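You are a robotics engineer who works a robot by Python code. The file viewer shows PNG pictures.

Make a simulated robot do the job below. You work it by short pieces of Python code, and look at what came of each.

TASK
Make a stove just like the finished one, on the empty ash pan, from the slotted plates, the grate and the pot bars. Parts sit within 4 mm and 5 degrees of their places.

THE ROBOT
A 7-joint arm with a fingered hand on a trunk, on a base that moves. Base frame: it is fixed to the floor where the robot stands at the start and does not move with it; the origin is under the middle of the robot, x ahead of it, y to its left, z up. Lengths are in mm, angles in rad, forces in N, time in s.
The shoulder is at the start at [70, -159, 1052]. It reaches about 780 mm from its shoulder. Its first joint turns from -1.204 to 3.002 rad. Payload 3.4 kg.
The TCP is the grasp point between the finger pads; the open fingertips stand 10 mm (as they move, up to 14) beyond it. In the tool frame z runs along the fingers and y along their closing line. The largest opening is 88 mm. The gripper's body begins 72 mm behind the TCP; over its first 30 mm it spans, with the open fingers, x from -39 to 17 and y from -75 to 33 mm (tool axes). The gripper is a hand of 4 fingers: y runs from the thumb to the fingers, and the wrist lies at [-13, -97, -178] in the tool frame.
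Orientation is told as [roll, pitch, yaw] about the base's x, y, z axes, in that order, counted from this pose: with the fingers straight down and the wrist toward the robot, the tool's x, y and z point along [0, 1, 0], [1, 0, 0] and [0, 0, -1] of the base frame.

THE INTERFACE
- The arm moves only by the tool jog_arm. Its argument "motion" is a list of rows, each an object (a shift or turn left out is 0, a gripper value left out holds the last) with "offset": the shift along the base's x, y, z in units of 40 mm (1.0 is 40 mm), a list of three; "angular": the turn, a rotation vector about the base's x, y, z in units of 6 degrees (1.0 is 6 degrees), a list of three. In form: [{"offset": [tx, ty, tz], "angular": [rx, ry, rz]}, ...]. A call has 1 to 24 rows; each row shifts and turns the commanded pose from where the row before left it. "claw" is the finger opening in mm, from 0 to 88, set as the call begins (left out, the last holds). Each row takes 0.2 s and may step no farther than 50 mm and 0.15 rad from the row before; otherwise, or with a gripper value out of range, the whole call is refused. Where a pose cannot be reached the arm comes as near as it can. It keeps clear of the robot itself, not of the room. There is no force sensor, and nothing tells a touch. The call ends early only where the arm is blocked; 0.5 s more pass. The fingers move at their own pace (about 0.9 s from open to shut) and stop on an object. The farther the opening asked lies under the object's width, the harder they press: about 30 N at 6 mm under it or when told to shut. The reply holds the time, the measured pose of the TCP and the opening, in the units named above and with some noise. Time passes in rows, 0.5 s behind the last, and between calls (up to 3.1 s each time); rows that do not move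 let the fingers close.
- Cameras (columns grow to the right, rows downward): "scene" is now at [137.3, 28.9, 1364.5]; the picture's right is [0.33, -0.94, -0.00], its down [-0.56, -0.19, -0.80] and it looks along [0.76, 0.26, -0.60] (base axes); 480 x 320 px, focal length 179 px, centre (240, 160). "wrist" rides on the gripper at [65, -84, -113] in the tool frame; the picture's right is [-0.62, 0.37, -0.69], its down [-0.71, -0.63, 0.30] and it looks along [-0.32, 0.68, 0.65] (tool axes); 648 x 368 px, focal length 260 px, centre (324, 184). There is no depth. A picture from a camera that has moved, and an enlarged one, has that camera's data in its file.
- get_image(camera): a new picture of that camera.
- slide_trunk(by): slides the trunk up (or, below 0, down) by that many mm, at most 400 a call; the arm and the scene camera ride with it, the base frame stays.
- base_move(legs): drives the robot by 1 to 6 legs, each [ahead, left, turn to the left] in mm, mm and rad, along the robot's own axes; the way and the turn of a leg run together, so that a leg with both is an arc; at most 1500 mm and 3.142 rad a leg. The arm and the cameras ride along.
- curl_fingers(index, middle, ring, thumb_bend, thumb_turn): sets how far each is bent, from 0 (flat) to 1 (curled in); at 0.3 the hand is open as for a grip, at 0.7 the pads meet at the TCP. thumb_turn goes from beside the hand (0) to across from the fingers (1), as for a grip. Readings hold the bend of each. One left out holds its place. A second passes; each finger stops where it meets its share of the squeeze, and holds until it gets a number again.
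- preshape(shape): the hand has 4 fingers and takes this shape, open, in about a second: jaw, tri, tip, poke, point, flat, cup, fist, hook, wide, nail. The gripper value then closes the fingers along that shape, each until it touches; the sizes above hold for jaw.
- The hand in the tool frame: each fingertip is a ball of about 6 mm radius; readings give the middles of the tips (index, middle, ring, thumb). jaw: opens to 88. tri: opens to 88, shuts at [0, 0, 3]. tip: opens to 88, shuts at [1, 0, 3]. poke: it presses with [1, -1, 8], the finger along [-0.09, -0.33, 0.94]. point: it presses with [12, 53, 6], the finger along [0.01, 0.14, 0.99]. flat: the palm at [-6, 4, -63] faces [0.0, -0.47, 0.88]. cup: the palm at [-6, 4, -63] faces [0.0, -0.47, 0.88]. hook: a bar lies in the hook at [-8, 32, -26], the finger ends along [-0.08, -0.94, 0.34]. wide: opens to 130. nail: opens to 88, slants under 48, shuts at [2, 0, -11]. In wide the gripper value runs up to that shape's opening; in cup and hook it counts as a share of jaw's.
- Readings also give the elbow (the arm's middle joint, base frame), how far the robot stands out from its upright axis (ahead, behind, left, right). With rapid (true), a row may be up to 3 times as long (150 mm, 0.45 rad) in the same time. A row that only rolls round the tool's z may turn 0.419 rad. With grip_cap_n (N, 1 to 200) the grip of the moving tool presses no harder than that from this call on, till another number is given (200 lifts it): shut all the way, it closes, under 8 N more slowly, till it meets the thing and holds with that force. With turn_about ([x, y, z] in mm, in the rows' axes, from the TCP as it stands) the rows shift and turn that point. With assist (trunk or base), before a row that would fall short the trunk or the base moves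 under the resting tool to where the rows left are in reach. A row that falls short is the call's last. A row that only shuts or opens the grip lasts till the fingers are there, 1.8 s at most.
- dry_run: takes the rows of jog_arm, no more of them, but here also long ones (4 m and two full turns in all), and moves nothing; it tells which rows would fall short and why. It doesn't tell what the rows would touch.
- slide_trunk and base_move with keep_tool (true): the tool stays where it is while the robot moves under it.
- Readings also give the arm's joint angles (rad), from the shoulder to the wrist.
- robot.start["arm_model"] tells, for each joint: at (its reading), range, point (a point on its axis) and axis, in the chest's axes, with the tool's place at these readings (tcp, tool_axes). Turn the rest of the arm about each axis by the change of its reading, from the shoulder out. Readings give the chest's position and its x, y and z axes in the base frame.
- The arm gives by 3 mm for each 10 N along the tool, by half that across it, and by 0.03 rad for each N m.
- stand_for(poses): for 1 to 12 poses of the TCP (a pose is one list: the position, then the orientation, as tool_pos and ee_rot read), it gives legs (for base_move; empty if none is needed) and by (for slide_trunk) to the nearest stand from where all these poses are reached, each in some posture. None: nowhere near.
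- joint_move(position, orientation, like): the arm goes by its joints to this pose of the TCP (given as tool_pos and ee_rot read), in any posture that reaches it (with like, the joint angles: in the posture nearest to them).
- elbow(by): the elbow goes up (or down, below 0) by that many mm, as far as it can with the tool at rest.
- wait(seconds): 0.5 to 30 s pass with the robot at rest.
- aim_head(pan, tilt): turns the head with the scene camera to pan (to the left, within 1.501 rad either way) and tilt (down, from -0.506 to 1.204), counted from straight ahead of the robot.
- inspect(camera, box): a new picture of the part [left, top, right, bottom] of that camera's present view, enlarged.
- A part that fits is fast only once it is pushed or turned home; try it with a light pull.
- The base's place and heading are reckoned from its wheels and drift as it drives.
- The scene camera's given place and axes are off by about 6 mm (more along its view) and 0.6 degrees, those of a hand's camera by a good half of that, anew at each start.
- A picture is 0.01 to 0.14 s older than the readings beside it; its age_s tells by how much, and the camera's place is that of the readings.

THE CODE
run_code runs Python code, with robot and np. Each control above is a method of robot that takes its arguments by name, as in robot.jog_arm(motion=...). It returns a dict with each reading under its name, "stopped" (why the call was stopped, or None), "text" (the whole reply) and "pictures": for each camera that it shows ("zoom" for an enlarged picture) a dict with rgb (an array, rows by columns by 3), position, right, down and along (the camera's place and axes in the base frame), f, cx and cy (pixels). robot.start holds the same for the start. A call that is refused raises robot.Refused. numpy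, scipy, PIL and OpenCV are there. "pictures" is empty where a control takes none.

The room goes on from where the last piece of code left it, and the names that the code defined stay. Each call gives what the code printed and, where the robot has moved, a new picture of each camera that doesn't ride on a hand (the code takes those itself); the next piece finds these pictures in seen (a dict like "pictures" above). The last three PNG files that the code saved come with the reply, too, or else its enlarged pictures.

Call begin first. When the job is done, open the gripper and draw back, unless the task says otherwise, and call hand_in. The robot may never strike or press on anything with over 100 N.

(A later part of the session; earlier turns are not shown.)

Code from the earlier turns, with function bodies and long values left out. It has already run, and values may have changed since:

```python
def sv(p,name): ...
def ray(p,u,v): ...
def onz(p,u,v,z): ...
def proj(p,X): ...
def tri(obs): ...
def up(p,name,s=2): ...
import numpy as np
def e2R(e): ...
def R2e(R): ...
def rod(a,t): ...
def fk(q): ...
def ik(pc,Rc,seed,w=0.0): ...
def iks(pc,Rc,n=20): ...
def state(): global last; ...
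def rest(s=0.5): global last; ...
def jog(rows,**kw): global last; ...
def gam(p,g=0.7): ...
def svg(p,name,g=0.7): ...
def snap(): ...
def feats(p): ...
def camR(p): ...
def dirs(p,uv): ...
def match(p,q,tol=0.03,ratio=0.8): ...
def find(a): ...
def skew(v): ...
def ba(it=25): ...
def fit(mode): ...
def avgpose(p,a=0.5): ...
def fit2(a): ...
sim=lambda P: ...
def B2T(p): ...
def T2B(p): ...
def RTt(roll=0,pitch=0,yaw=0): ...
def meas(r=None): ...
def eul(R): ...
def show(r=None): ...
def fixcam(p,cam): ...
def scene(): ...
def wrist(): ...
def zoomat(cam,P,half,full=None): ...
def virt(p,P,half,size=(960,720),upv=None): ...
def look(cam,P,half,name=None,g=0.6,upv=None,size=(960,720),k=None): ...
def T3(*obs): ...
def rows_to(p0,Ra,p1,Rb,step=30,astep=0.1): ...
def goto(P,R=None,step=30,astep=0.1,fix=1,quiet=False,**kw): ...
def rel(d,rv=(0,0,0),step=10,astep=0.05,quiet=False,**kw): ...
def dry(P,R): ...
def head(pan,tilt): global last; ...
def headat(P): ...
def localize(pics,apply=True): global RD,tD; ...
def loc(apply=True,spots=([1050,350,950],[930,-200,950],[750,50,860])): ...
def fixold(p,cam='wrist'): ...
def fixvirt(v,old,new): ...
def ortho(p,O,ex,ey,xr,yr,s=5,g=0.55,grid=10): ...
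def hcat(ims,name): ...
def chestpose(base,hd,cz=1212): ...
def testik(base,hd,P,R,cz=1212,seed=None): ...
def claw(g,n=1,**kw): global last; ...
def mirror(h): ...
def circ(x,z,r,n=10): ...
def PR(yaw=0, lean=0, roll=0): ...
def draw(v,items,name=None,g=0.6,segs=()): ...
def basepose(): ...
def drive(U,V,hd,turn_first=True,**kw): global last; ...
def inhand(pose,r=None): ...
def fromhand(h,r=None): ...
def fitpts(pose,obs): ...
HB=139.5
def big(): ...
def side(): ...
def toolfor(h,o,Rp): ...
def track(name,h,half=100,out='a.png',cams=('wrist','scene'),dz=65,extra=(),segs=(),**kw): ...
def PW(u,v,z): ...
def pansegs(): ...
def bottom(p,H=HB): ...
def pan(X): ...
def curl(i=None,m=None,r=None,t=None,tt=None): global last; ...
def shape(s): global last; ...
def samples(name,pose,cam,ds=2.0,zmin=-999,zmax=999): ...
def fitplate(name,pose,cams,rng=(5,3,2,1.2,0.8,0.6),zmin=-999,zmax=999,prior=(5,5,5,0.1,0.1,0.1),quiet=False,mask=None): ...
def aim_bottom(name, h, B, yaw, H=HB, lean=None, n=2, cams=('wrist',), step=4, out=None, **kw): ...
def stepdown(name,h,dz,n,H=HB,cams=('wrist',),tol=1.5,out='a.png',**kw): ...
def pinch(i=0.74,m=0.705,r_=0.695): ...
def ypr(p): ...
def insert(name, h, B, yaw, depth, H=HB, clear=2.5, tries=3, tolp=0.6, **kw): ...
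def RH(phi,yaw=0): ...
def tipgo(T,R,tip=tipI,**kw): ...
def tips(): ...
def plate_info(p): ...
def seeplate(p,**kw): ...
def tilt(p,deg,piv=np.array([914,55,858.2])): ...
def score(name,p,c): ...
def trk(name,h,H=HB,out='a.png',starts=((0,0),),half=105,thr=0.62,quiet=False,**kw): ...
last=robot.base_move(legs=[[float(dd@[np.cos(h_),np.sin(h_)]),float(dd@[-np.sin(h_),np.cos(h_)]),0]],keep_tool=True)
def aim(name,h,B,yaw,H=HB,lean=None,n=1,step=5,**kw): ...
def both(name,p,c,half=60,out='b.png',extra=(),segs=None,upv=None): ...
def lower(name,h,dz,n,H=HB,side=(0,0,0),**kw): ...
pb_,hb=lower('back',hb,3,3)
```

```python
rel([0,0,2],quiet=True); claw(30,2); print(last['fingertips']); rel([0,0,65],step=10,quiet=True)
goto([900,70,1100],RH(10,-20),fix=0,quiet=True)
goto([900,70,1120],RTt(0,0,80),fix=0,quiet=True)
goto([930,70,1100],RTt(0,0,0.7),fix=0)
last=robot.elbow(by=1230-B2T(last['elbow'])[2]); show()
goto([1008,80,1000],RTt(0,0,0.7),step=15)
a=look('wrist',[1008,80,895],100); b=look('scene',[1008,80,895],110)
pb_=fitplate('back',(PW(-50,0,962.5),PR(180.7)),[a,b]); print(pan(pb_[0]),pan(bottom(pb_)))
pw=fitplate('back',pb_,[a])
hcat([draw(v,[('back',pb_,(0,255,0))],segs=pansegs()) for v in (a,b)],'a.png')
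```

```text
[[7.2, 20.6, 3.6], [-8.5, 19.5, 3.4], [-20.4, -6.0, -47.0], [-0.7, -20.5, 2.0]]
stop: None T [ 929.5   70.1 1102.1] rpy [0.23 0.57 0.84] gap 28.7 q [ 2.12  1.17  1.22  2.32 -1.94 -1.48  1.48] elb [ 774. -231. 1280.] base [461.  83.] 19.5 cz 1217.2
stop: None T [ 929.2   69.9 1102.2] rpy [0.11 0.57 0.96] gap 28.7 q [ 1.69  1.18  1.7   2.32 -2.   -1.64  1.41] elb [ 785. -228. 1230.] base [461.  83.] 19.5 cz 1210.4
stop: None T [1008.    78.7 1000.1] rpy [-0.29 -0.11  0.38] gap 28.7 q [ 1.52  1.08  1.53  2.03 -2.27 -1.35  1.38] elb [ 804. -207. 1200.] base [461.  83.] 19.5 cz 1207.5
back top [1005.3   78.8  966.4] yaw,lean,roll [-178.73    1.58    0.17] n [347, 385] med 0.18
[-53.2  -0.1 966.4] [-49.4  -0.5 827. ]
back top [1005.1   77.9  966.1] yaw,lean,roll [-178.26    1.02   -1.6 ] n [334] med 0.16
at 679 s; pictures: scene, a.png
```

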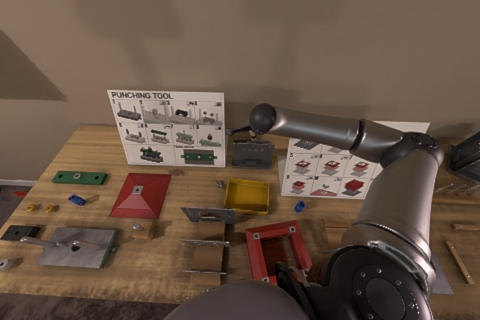

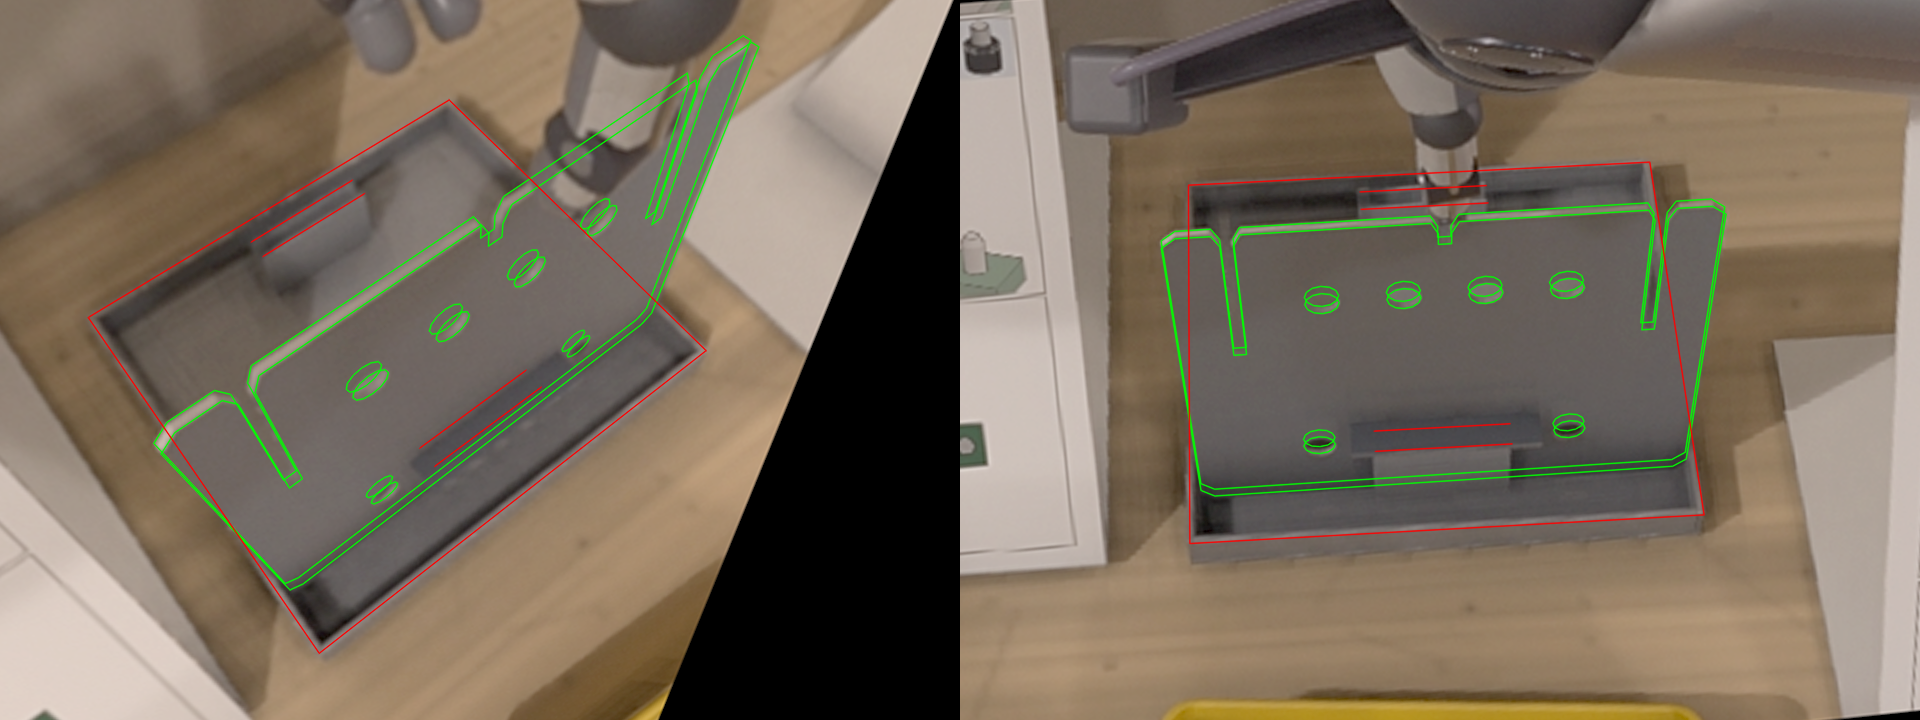

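```python
def grab(cap=14):
    claw(13); r=claw(0,3,grip_cap_n=cap); rest(0.5); r=curl(r=0.97); print('grip',r['fingertips'],r['bend'])
goto([1007,79.3,946],RTt(0,0,0.7),step=10)
grab()
hb=inhand(pb_); pb_,hb=trk('back',hb,out=None)
rel([1.5,0,12],step=3,quiet=True); pb_,hb=trk('back',hb,out=None)
rel([0,0,28],step=4,quiet=True); pb_,hb=trk('back',hb); print(last['fingertips'])
```

```text
stop: None T [1006.9   78.   946.4] rpy [-0.17  0.11  0.9 ] gap 28.7 q [ 1.44  1.06  1.44  2.   -2.38 -1.25  1.46] elb [ 807. -203. 1183.] base [461.  83.] 19.5 cz 1207.5
grip [[7.4, 5.2, 3.1], [-5.9, 4.8, 3.4], [-21.0, -6.9, -52.0], [0.1, -3.9, 1.9]] [0.7, 0.7, 1.0, 0.7, 1.0]
  score 0.72 top [1006.5   78.9  964.5] ypr [-179.1    1.    -0.5] hand [  0.6  -0.5 -18.5] [179.9   1.1  -0.6] bottom [1008.9   80.1  825. ]
  score 0.72 top [1006.9   77.8  977.4] ypr [-179.7    0.9   -0.6] hand [ -0.1  -0.6 -17.6] [179.3   1.   -0.7] bottom [1009.2   79.3  837.9]
  score 0.77 top [1009.    78.7 1005.9] ypr [179.8  -0.5  -0.5] hand [  0.1   0.4 -17.2] [178.8  -0.4  -0.7] bottom [1007.9   79.9  866.4]
[[7.4, 5.2, 3.1], [-5.9, 4.8, 3.4], [-21.0, -6.9, -52.0], [0.1, -3.9, 1.9]]
at 690 s; pictures: scene, a.png
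```

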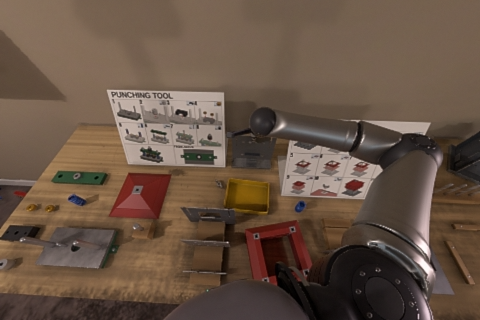

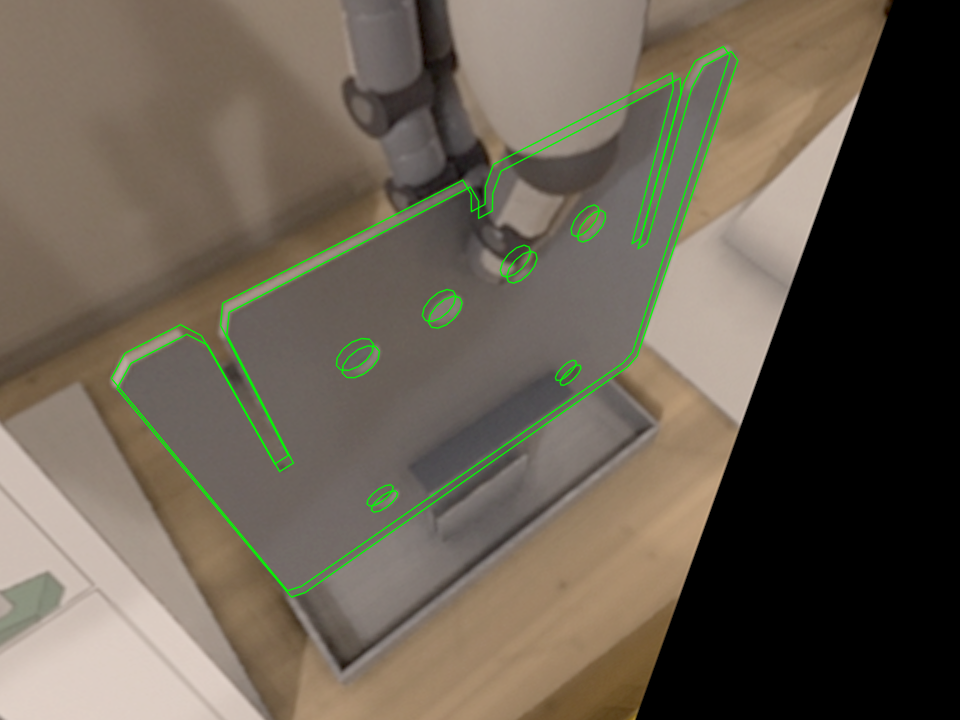

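```python
pb_,hb=aim('back',hb,PW(50.2,0.5,865),180.7,lean=0,step=10)
pb_,hb=aim('back',hb,PW(50.2,0.5,856),180.7); print(pan(bottom(pb_)))
vs=both('back',pb_,PW(50,0,852),70)
```

```text
score 0.79 top [1107.5   81.5 1003.4] ypr [-179.8   -0.4   -0.2] hand [  0.1  -0.3 -17.1] [178.7  -1.   -0.7] bottom [1106.4   82.   863.9]
  score 0.78 top [1109.4   79.2  994. ] ypr [-179.2   -0.5   -0.2] hand [  0.1   0.4 -17.4] [178.7  -1.   -0.9] bottom [1108.1   79.7  854.5]
[ 49.6  -0.5 854.5]
at 694 s; pictures: scene, a.png, b.png
```

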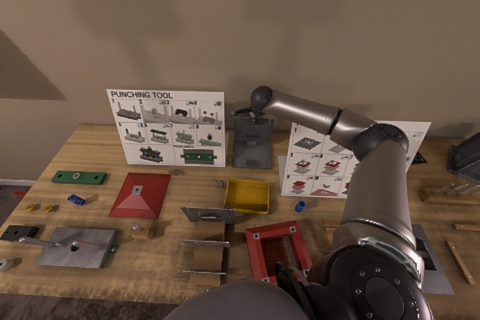

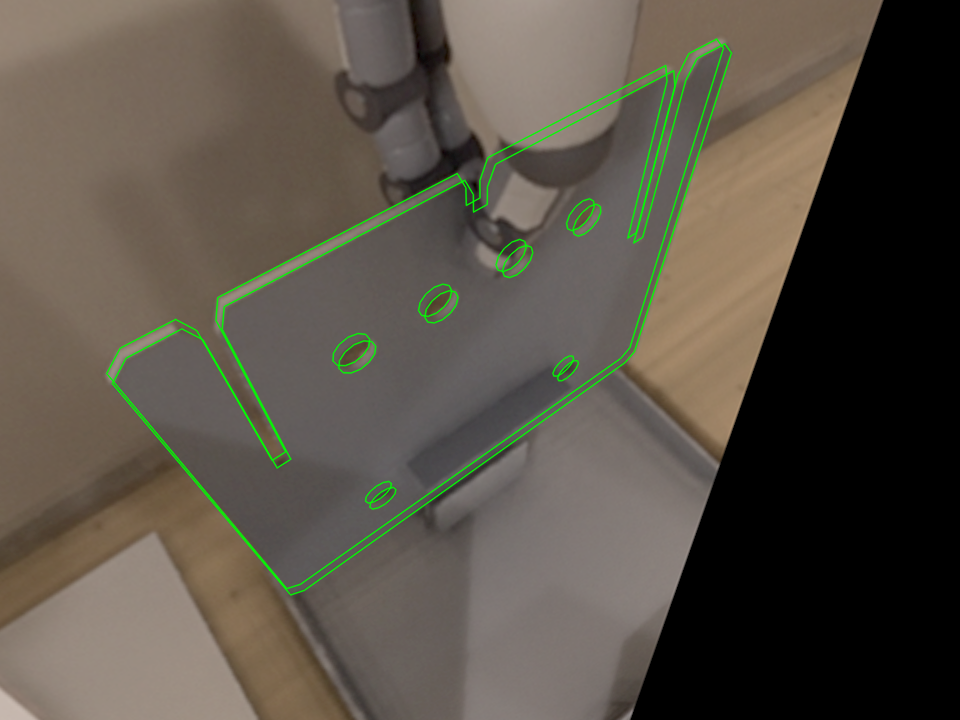

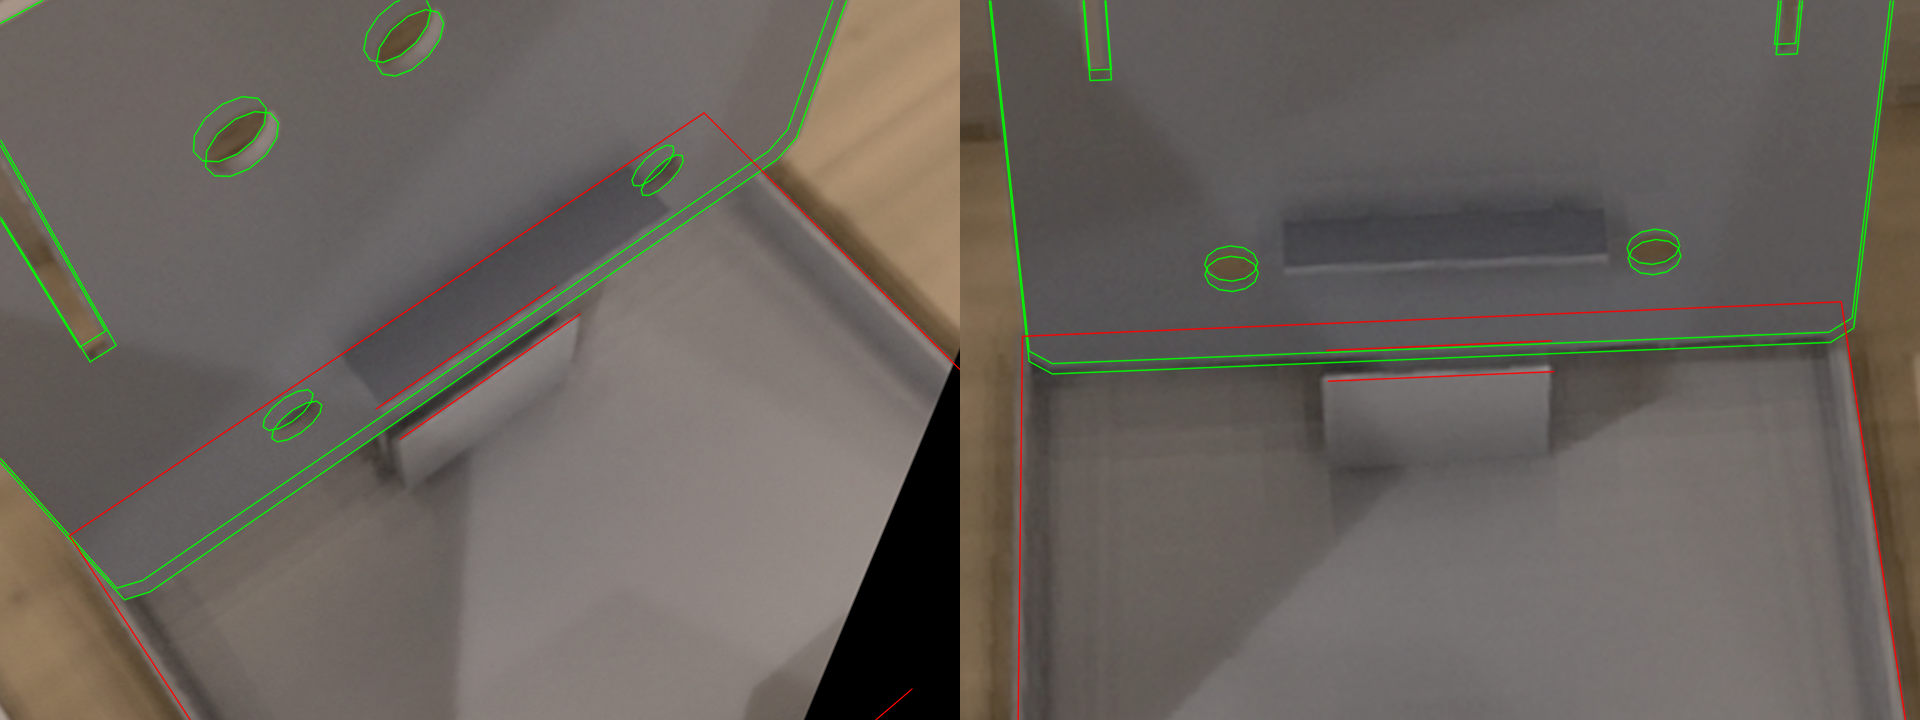

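```python
rel([0.7,1.3,0],quiet=True)
pb_,hb=lower('back',hb,5,5)
if bottom(pb_)[2]<834: pb_,hb=lower('back',hb,3,3)
vs=both('back',pb_,PW(50,0,852),70)
```

```text
bottom [ 51.1   1.2 850. ] ypr [-179.2   -0.6    0. ] hand [  0.3   0.9 -17.4] tcp [ 51.7   0.8 972.1]
   bottom [ 51.2   0.1 844.8] ypr [-179.2   -1.     0. ] hand [  0.9   0.5 -17.7] tcp [ 53.3  -1.  966.5]
   bottom [ 51.    0.9 839.9] ypr [-179.3   -1.    -0.1] hand [  0.7   0.4 -17.3] tcp [ 53.1  -0.2 962.1]
   bottom [ 51.2   0.2 834.6] ypr [-179.3   -0.5   -0.2] hand [ -0.5  -0.3 -17.9] tcp [ 53.    0.  956.2]
   bottom [ 50.2   1.1 831.4] ypr [-179.3   -0.9   -0.1] hand [  0.    0.6 -17.2] tcp [ 52.    0.7 953.7]
   bottom [ 51.1   1.3 826.5] ypr [-179.4   -0.3    0. ] hand [  0.2   0.1 -17.6] tcp [ 51.9   1.  948.4]
   bottom [ 52.5   1.1 824.9] ypr [-179.5    0.4    0.1] hand [  0.8  -1.  -17.6] tcp [ 52.8   0.4 946.8]
   bottom [ 53.   -0.3 824.7] ypr [-179.5    0.1    0.2] hand [  0.8  -0.2 -19.3] tcp [ 53.2  -0.9 944.9]
   blocked
at 701 s; pictures: scene, a.png, b.png
```

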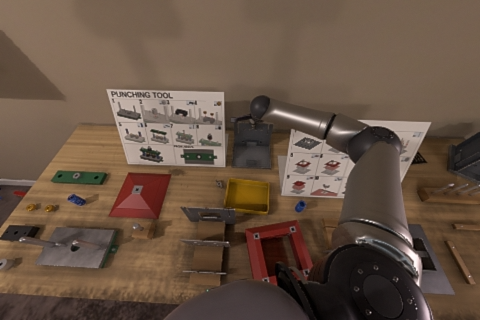

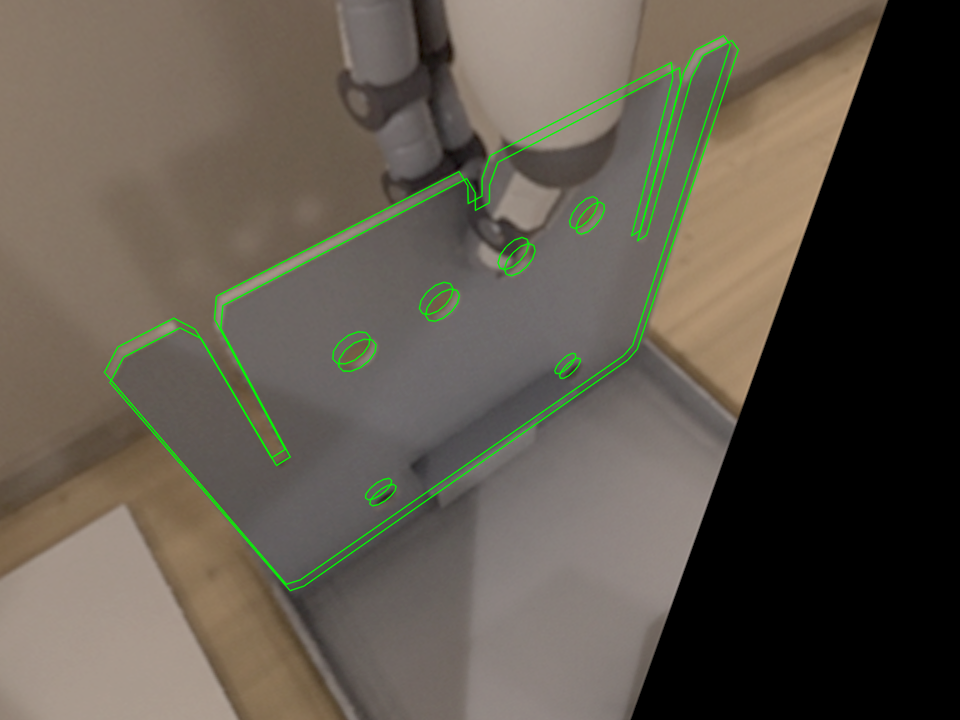

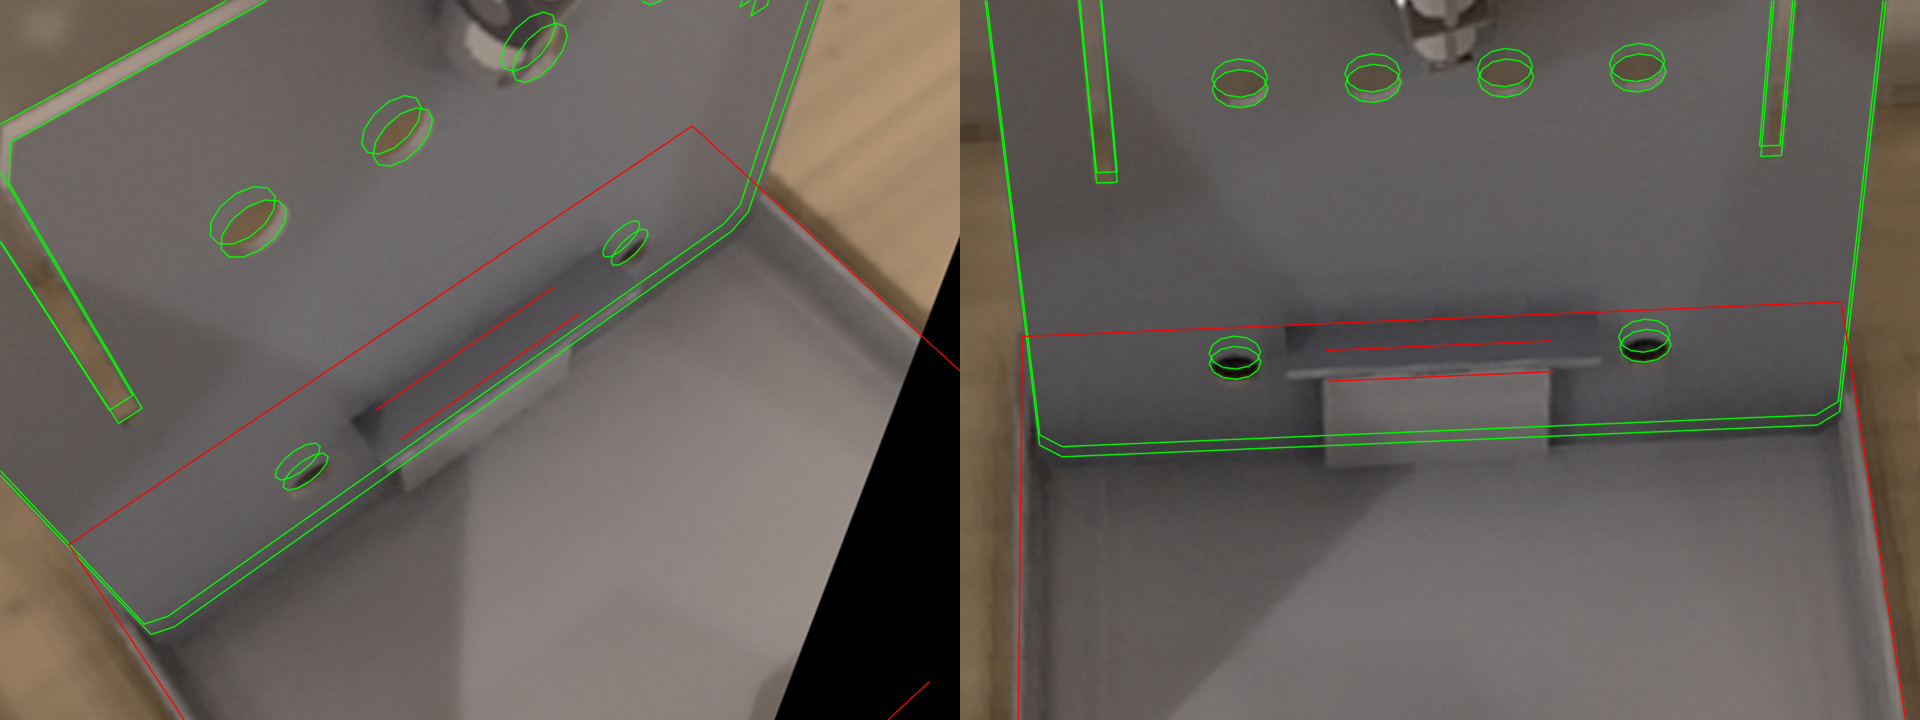

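```python
rel([-1,0,2.5],quiet=True); claw(30,2); rel([0,0,55],step=10,quiet=True)
goto([1040,80,1030],RTt(0,0,0.7),fix=0,quiet=True)
a=look('wrist',[1108,80,895],100); b=look('scene',[1108,80,895],110)
PB=fitplate('back',(PW(48,0,964.5),PR(180.7,1)),[a,b]); print(pan(PB[0]),pan(bottom(PB)))
hcat([draw(v,[('back',PB,(0,255,0))],segs=pansegs()) for v in (a,b)],'b.png')
goto([920,110,1060],fix=0,quiet=True)
drive(385,90,12,turn_first=False); headat([900,120,900]); loc()
goto([751,207,1050],RTt(0,0,0.5),fix=0,quiet=True); goto([751,207,1000],RTt(0,0,0.5))
a=look('wrist',[750,208,905],100); pd_=fitplate('door',(np.array([752,207,969.]),PR(0.5,1.5)),[a],zmin=-115); draw(a,[('door',pd_,(0,255,0))],'a.png')
```

```text
back top [1108.2   80.4  964.6] yaw,lean,roll [-179.22    0.03    0.04] n [369, 365] med 0.19
[ 49.7   0.2 964.6] [ 49.8   0.1 825.1]
stop: None T [ 843.8   59.  1062.3] rpy [-0.57  0.17 -6.26] gap 30.4 q [ 1.73  1.03  1.54  2.31 -2.09 -1.62  1.59] elb [ 699. -231. 1231.] base [381.  92.] 12.8 cz 1205.8
localize: dyaw -0.19 deg, d -1.5 -1.3; inliers 419 of 708, med 0.38
stop: None T [751.  207.3 999.6] rpy [0.11 0.   0.71] gap 30.4 q [ 1.73  0.39  1.34  2.26 -2.13 -1.66  2.09] elb [ 763.  -73. 1244.] base [380.  93.] 12.6 cz 1209.0
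door top [754.9 207.3 967.5] yaw,lean,roll [ 0.41  2.26 -0.19] n [371] med 0.16
at 714 s; pictures: scene, b.png, a.png
```

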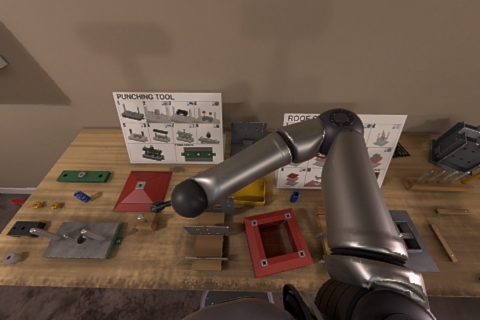

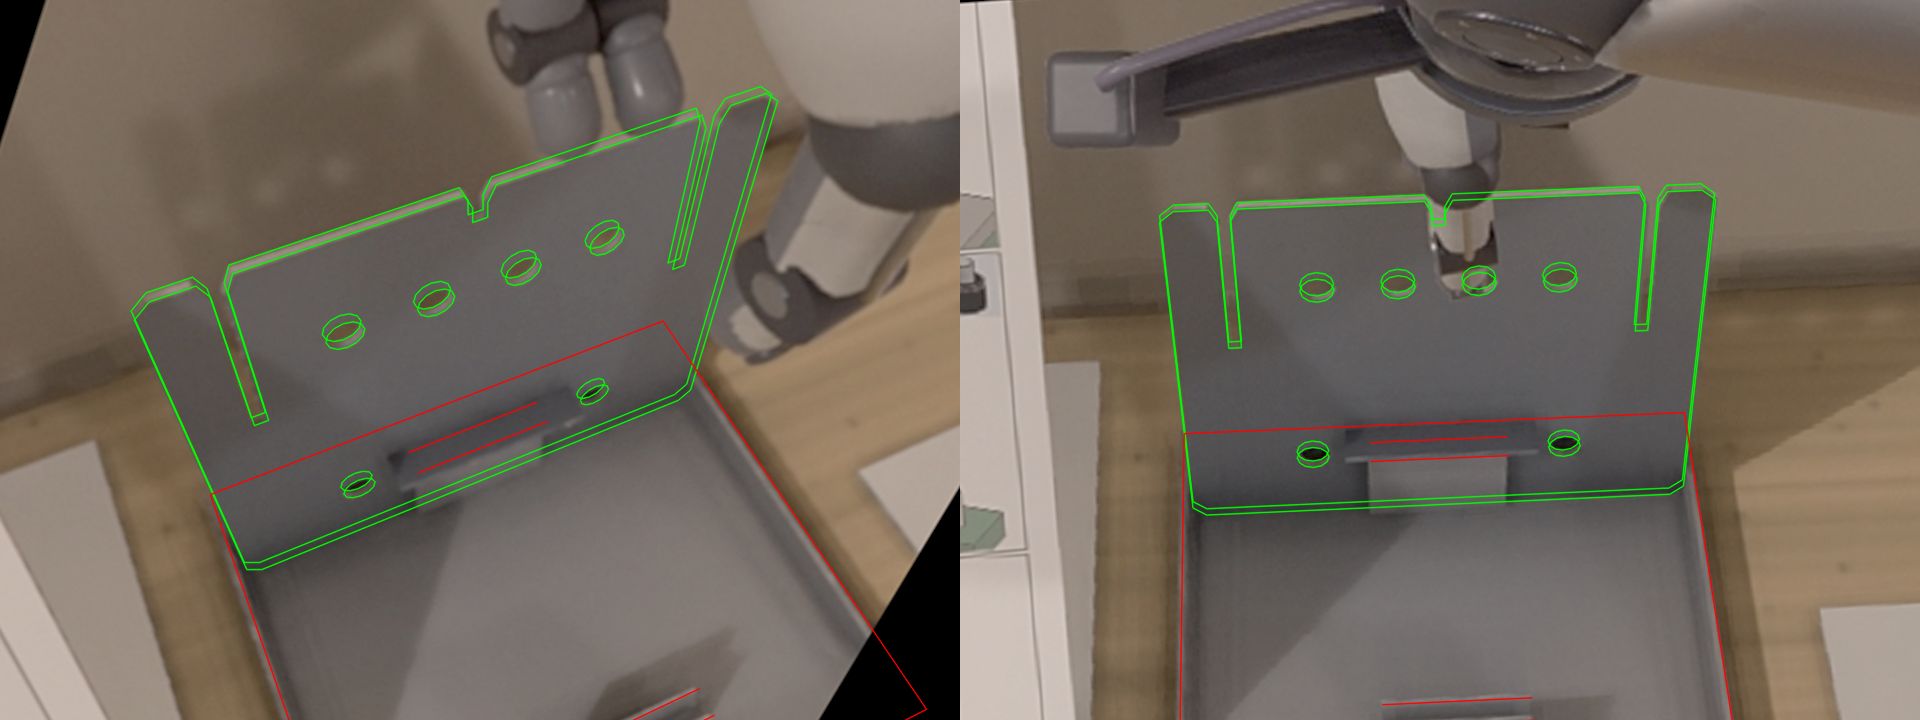

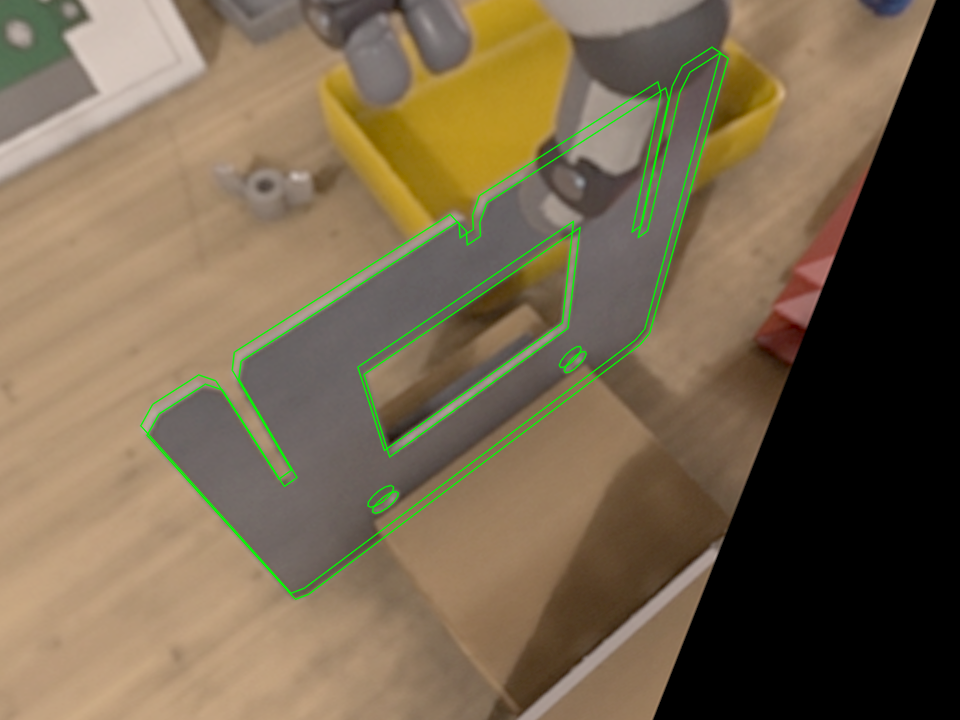

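```python
goto([753,207.2,948],RTt(0,0,0.5),step=10)
grab()
hd=inhand(pd_); pd_,hd=trk('door',hd,out=None)
rel([-1,0,12],step=3,quiet=True); rel([0,0,33],step=4,quiet=True); pd_,hd=trk('door',hd); rest(2); pd_,hd=trk('door',hd); print(last['fingertips'])
```

```text
stop: None T [753.6 205.7 946.7] rpy [-0.46  0.11  0.25] gap 30.4 q [ 1.6   0.36  1.21  2.19 -2.31 -1.61  2.14] elb [ 768.  -61. 1214.] base [380.  93.] 12.6 cz 1219.3
grip [[6.5, 3.2, 3.3], [-11.6, 2.8, 2.7], [-21.8, -8.6, -50.3], [-0.7, -6.6, 1.9]] [0.71, 0.71, 0.99, 0.7, 1.0]
  score 0.85 top [751.5 206.2 969.8] ypr [ 0.5  1.3 -0.1] hand [ -0.4  -1.  -23. ] [0.  1.2 0.3] bottom [748.2 205.9 830.3]
  score 0.95 top [ 751.9  206.9 1013.1] ypr [-8.5  1.7 -2.2] hand [  0.7  -1.3 -20.9] [-8.7  1.7 -1.7] bottom [747.  202.4 873.7]
  score 0.95 top [ 752.3  206.8 1013.1] ypr [-8.6  2.4 -2.4] hand [  0.8  -1.1 -20.8] [-8.8  2.3 -1.9] bottom [745.8 202.  873.8]
[[7.0, 3.7, 2.9], [-11.2, 1.7, 2.7], [-21.8, -8.6, -50.3], [-0.2, -5.6, 1.6]]
at 727 s; pictures: scene, a.png
```

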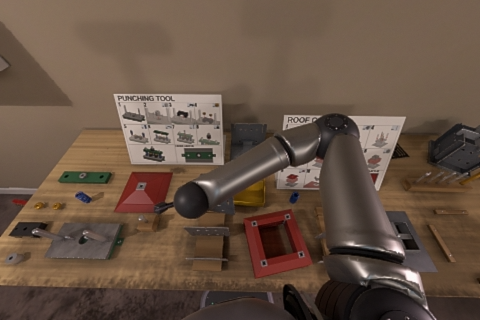

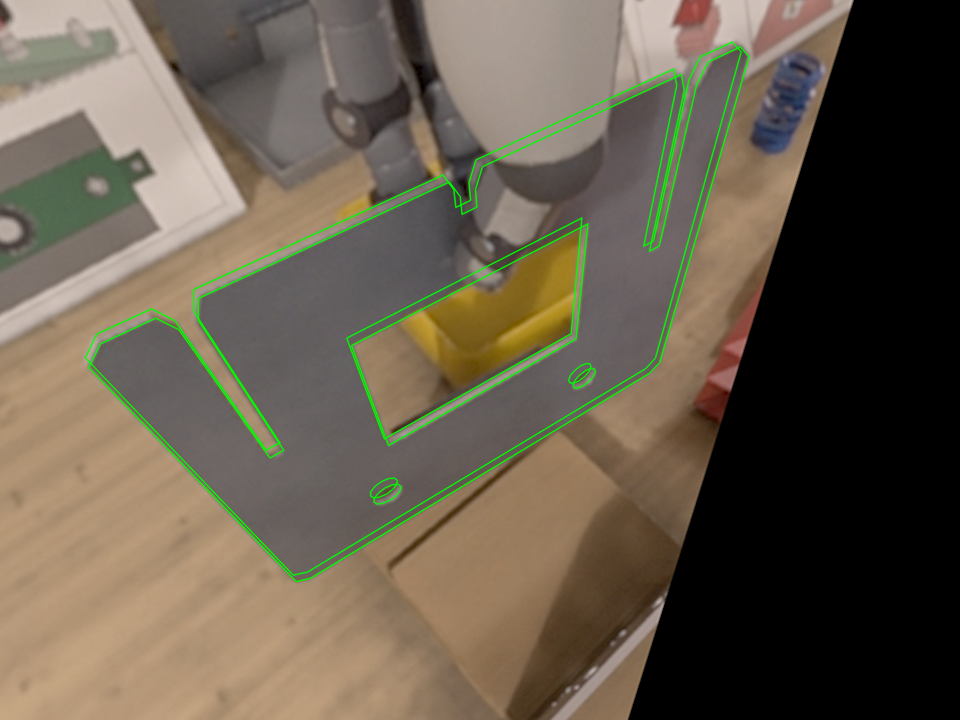

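```python
pd_,hd=aim('door',hd,[830,150,876],0.7,lean=1,step=12,out=None)
pd_,hd=aim('door',hd,[930,80,874],0.7,lean=0.5,step=12,out=None)
pd_,hd=aim('door',hd,PW(-49.6,0.8,864),0.7,lean=0,step=10,out=None)
pd_,hd=aim('door',hd,PW(-49.6,0.8,856),0.7); print(pan(bottom(pd_)))
vs=both('door',pd_,PW(-50,0,852),70)
```

```text
score 0.96 top [ 832.6  151.7 1015.4] ypr [ 0.3  1.1 -0.6] hand [  0.2  -0.6 -21.4] [-9.2  2.9 -2.6] bottom [829.9 150.3 875.9]
  score 0.90 top [ 929.6   79.4 1014.6] ypr [-0.1  0.7  0.2] hand [  1.   -1.  -20.2] [-9.7  2.6 -2.5] bottom [927.9  80.  875.1]
  score 0.88 top [1010.5   82.  1001.4] ypr [0.6 0.3 0.2] hand [  1.3  -0.7 -21.1] [-10.3   3.   -2.8] bottom [1009.9   82.5  861.9]
  score 0.90 top [1008.5   79.7  998.8] ypr [0.6 0.3 0.1] hand [  1.   -1.7 -21.8] [-10.1   2.9  -2.4] bottom [1007.8   79.8  859.3]
[-50.6   0.8 859.3]
at 739 s; pictures: scene, a.png, b.png
```

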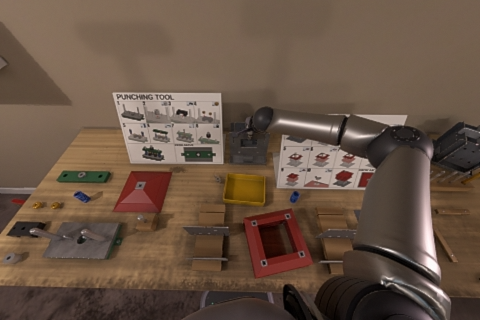

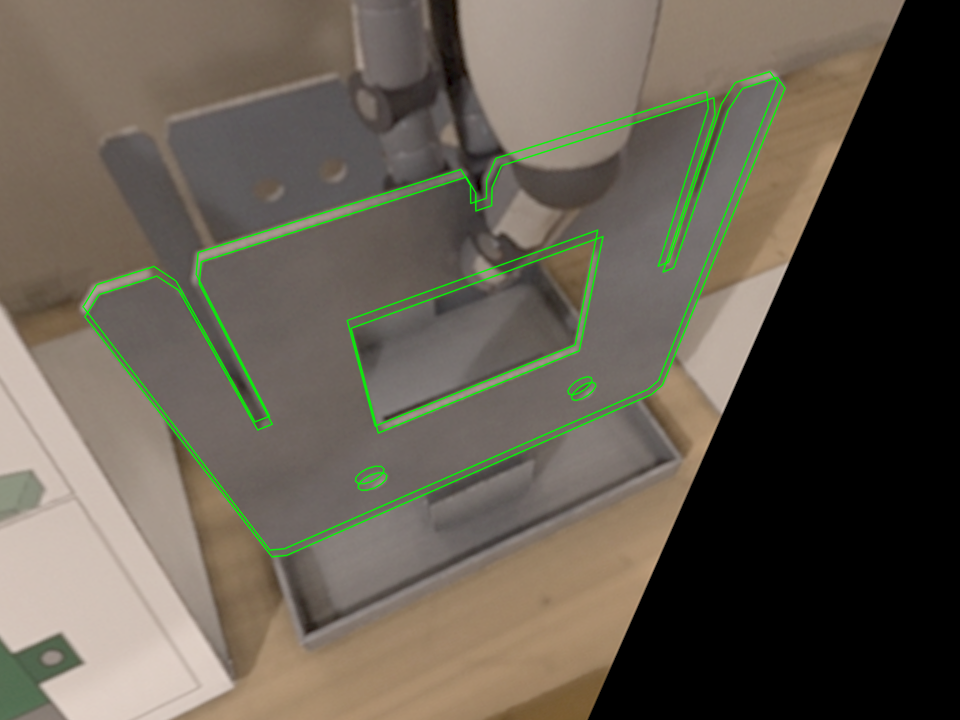

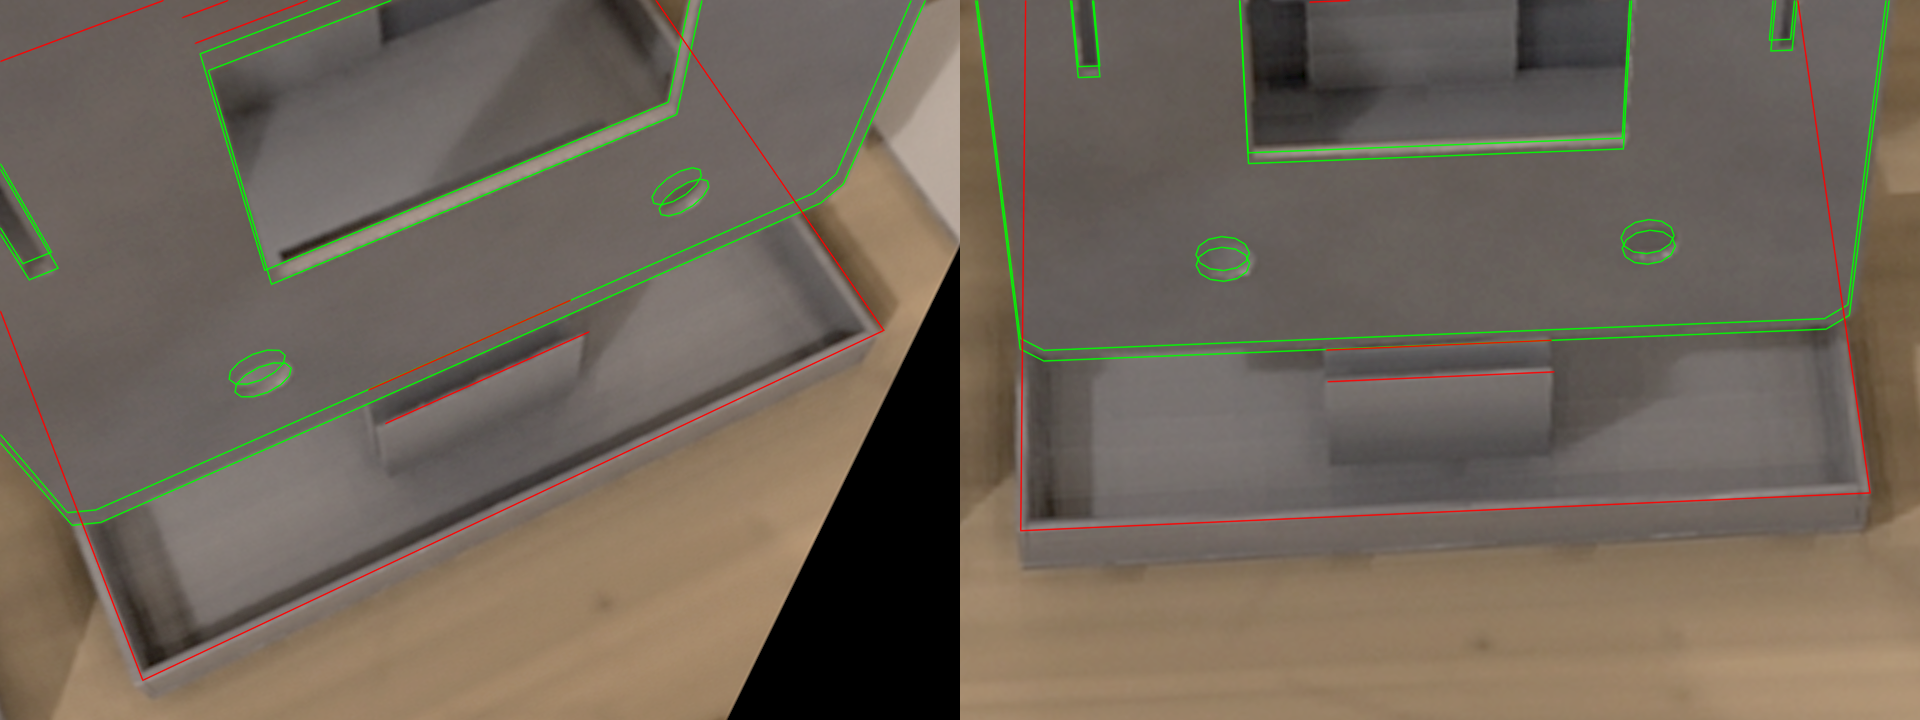

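```python
rel([0.7,0.3,-4],quiet=True); pd_,hd=trk('door',hd,out=None); print(pan(bottom(pd_)))
pd_,hd=lower('door',hd,5,5)
if bottom(pd_)[2]<834: pd_,hd=lower('door',hd,3,3)
vs=both('door',pd_,PW(-50,0,852),70)
```

```text
score 0.90 top [1009.6   77.5  994.7] ypr [0.5 0.4 0.1] hand [  0.1  -0.6 -20.6] [-10.2   3.   -2.4] bottom [1008.8   77.7  855.2]
[-49.7  -1.3 855.2]
   bottom [-48.7  -0.1 850.2] ypr [ 0.6 -0.1 -0. ] hand [  0.3  -1.4 -21.3] tcp [-46.5   0.8 968.5]
   bottom [-50.1  -0.7 844.5] ypr [0.6 0.9 0.1] hand [  0.7  -0.9 -21.1] tcp [-45.9  -0.6 963. ]
   bottom [-49.8  -1.7 839.9] ypr [0.5 0.5 0.1] hand [ -0.1  -0.8 -21.8] tcp [-46.7  -0.6 957.7]
   bottom [-49.9  -0.6 835.2] ypr [0.4 0.4 0. ] hand [  0.5  -0.8 -21. ] tcp [-47.   -0.1 953.8]
   bottom [-50.9  -0.3 831.3] ypr [ 0.5  0.7 -0.5] hand [  1.7  -0.  -21.4] tcp [-47.9   0.1 949.4]
   bottom [-50.   -0.2 829.3] ypr [ 0.5  0.1 -1.1] hand [  1.8  -0.9 -21.9] tcp [-47.5   1.9 946.9]
   bottom [-50.4  -0.2 829.2] ypr [ 0.5  0.1 -2.3] hand [  1.9   0.  -22.2] tcp [-48.8   4.5 946.4]
   blocked
at 746 s; pictures: scene, a.png, b.png
```

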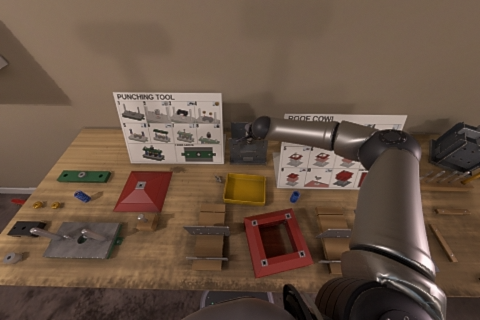

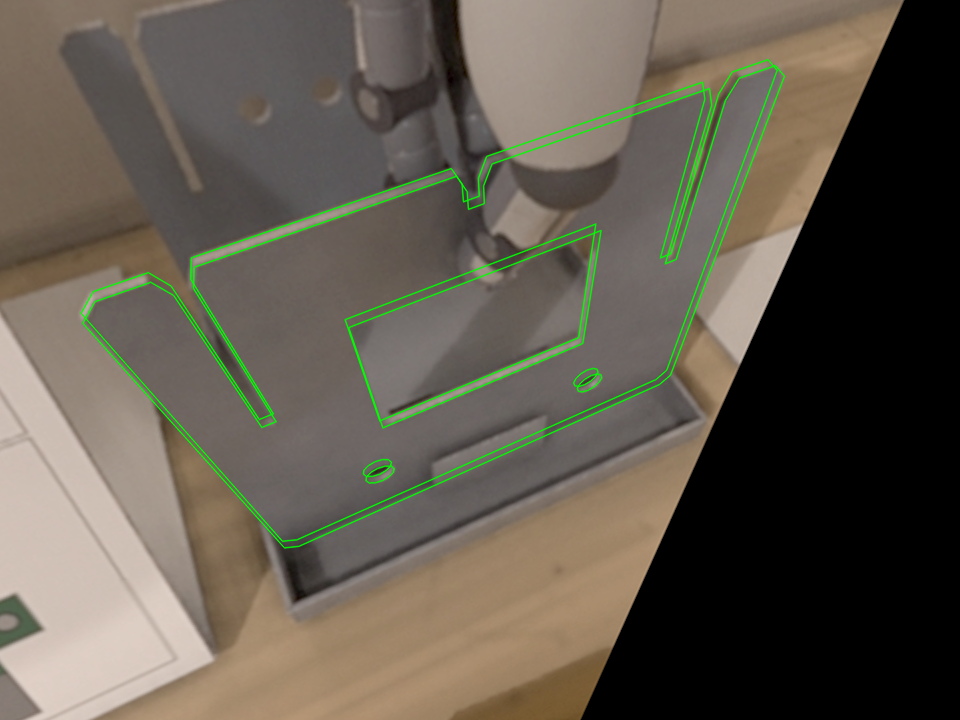

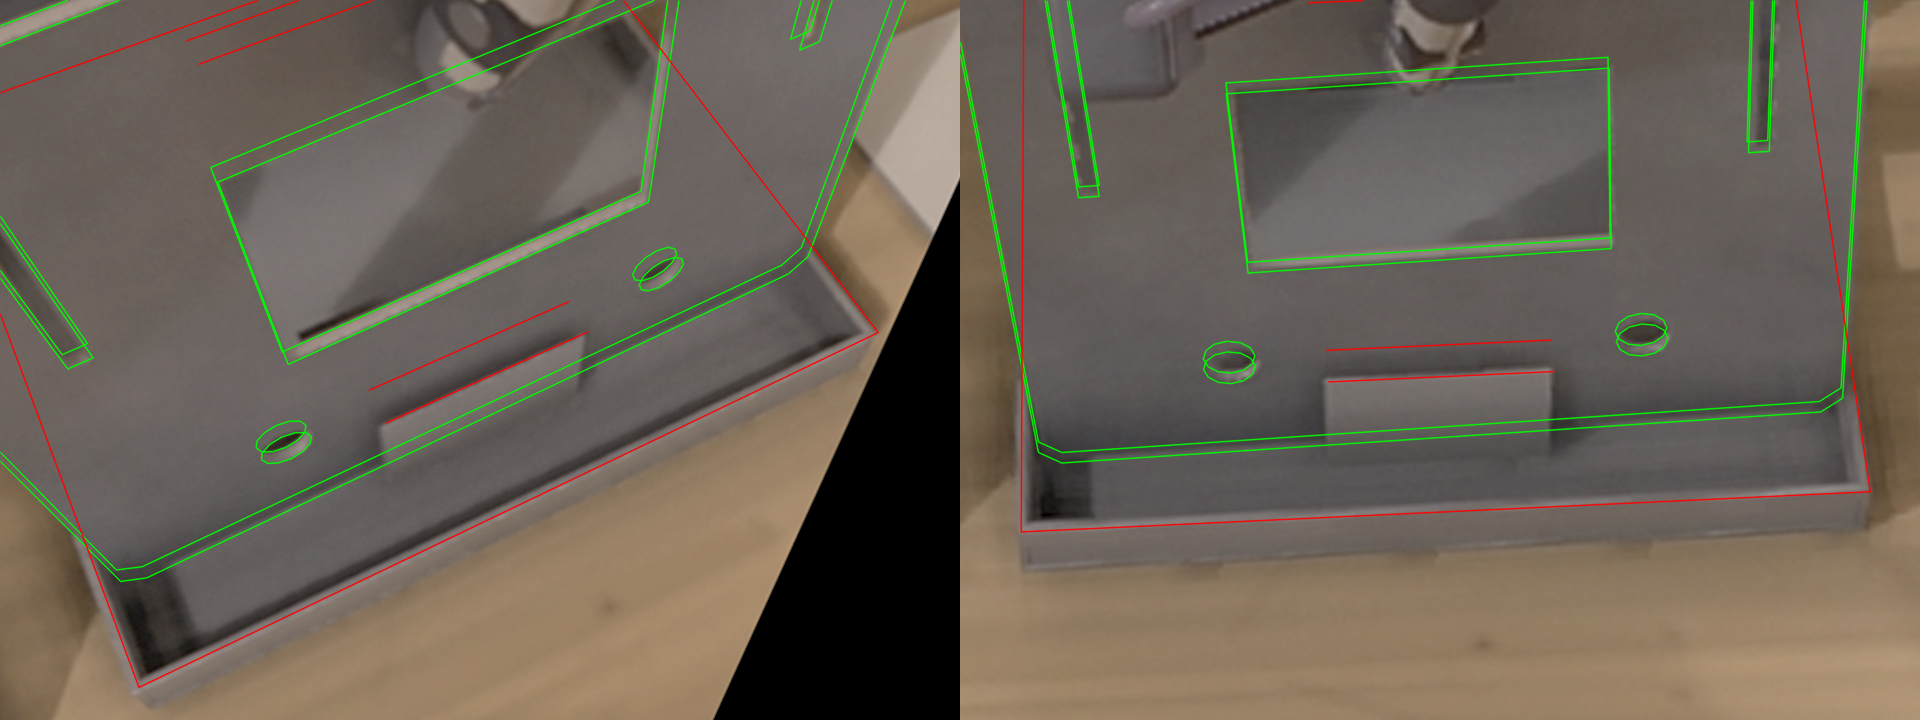

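```python
rel([0,0,11],step=2,quiet=True); pd_,hd=trk('door',hd,out=None); print(pan(bottom(pd_)))
pd_,hd=aim('door',hd,PW(-49.8,1.4,836),0.55,lean=0.3,out=None); print(pan(bottom(pd_)))
b_=pan(bottom(pd_))
if abs(b_[1]-1.4)>0.7: rel([0,1.4-b_[1],0],quiet=True); pd_,hd=trk('door',hd,out=None); print(pan(bottom(pd_)))
pd_,hd=lower('door',hd,3,5)
vs=both('door',pd_,PW(-50,0,852),70)
```

```text
score 0.88 top [1008.3   78.1  972.2] ypr [ 0.2 -0.2 -0.3] hand [  1.2  -1.  -21. ] [-10.5   2.5  -2.8] bottom [1008.7   77.4  832.8]
[-49.8  -1.6 832.8]
  score 0.89 top [1010.7   80.4  976.4] ypr [ 0.3  0.8 -0.6] hand [  2.   -1.6 -21.1] [-11.1   2.7  -3.7] bottom [1008.7   78.8  836.9]
[-49.8  -0.1 836.9]
  score 0.89 top [1010.2   83.5  976.9] ypr [ 0.3  0.8 -0.7] hand [  1.8   0.  -20.6] [-11.1   2.7  -3.8] bottom [1008.3   81.7  837.5]
[-50.2   2.7 837.5]
   bottom [-50.5   3.4 833.4] ypr [ 0.3  1.3 -0.1] hand [  1.1  -0.6 -21.5] tcp [-45.8   3.8 951.4]
   bottom [-50.1   3.  833.4] ypr [0.3 1.3 0.4] hand [ -0.4  -0.5 -21.2] tcp [-45.8   3.6 951.7]
   blocked
at 751 s; pictures: scene, a.png, b.png
```

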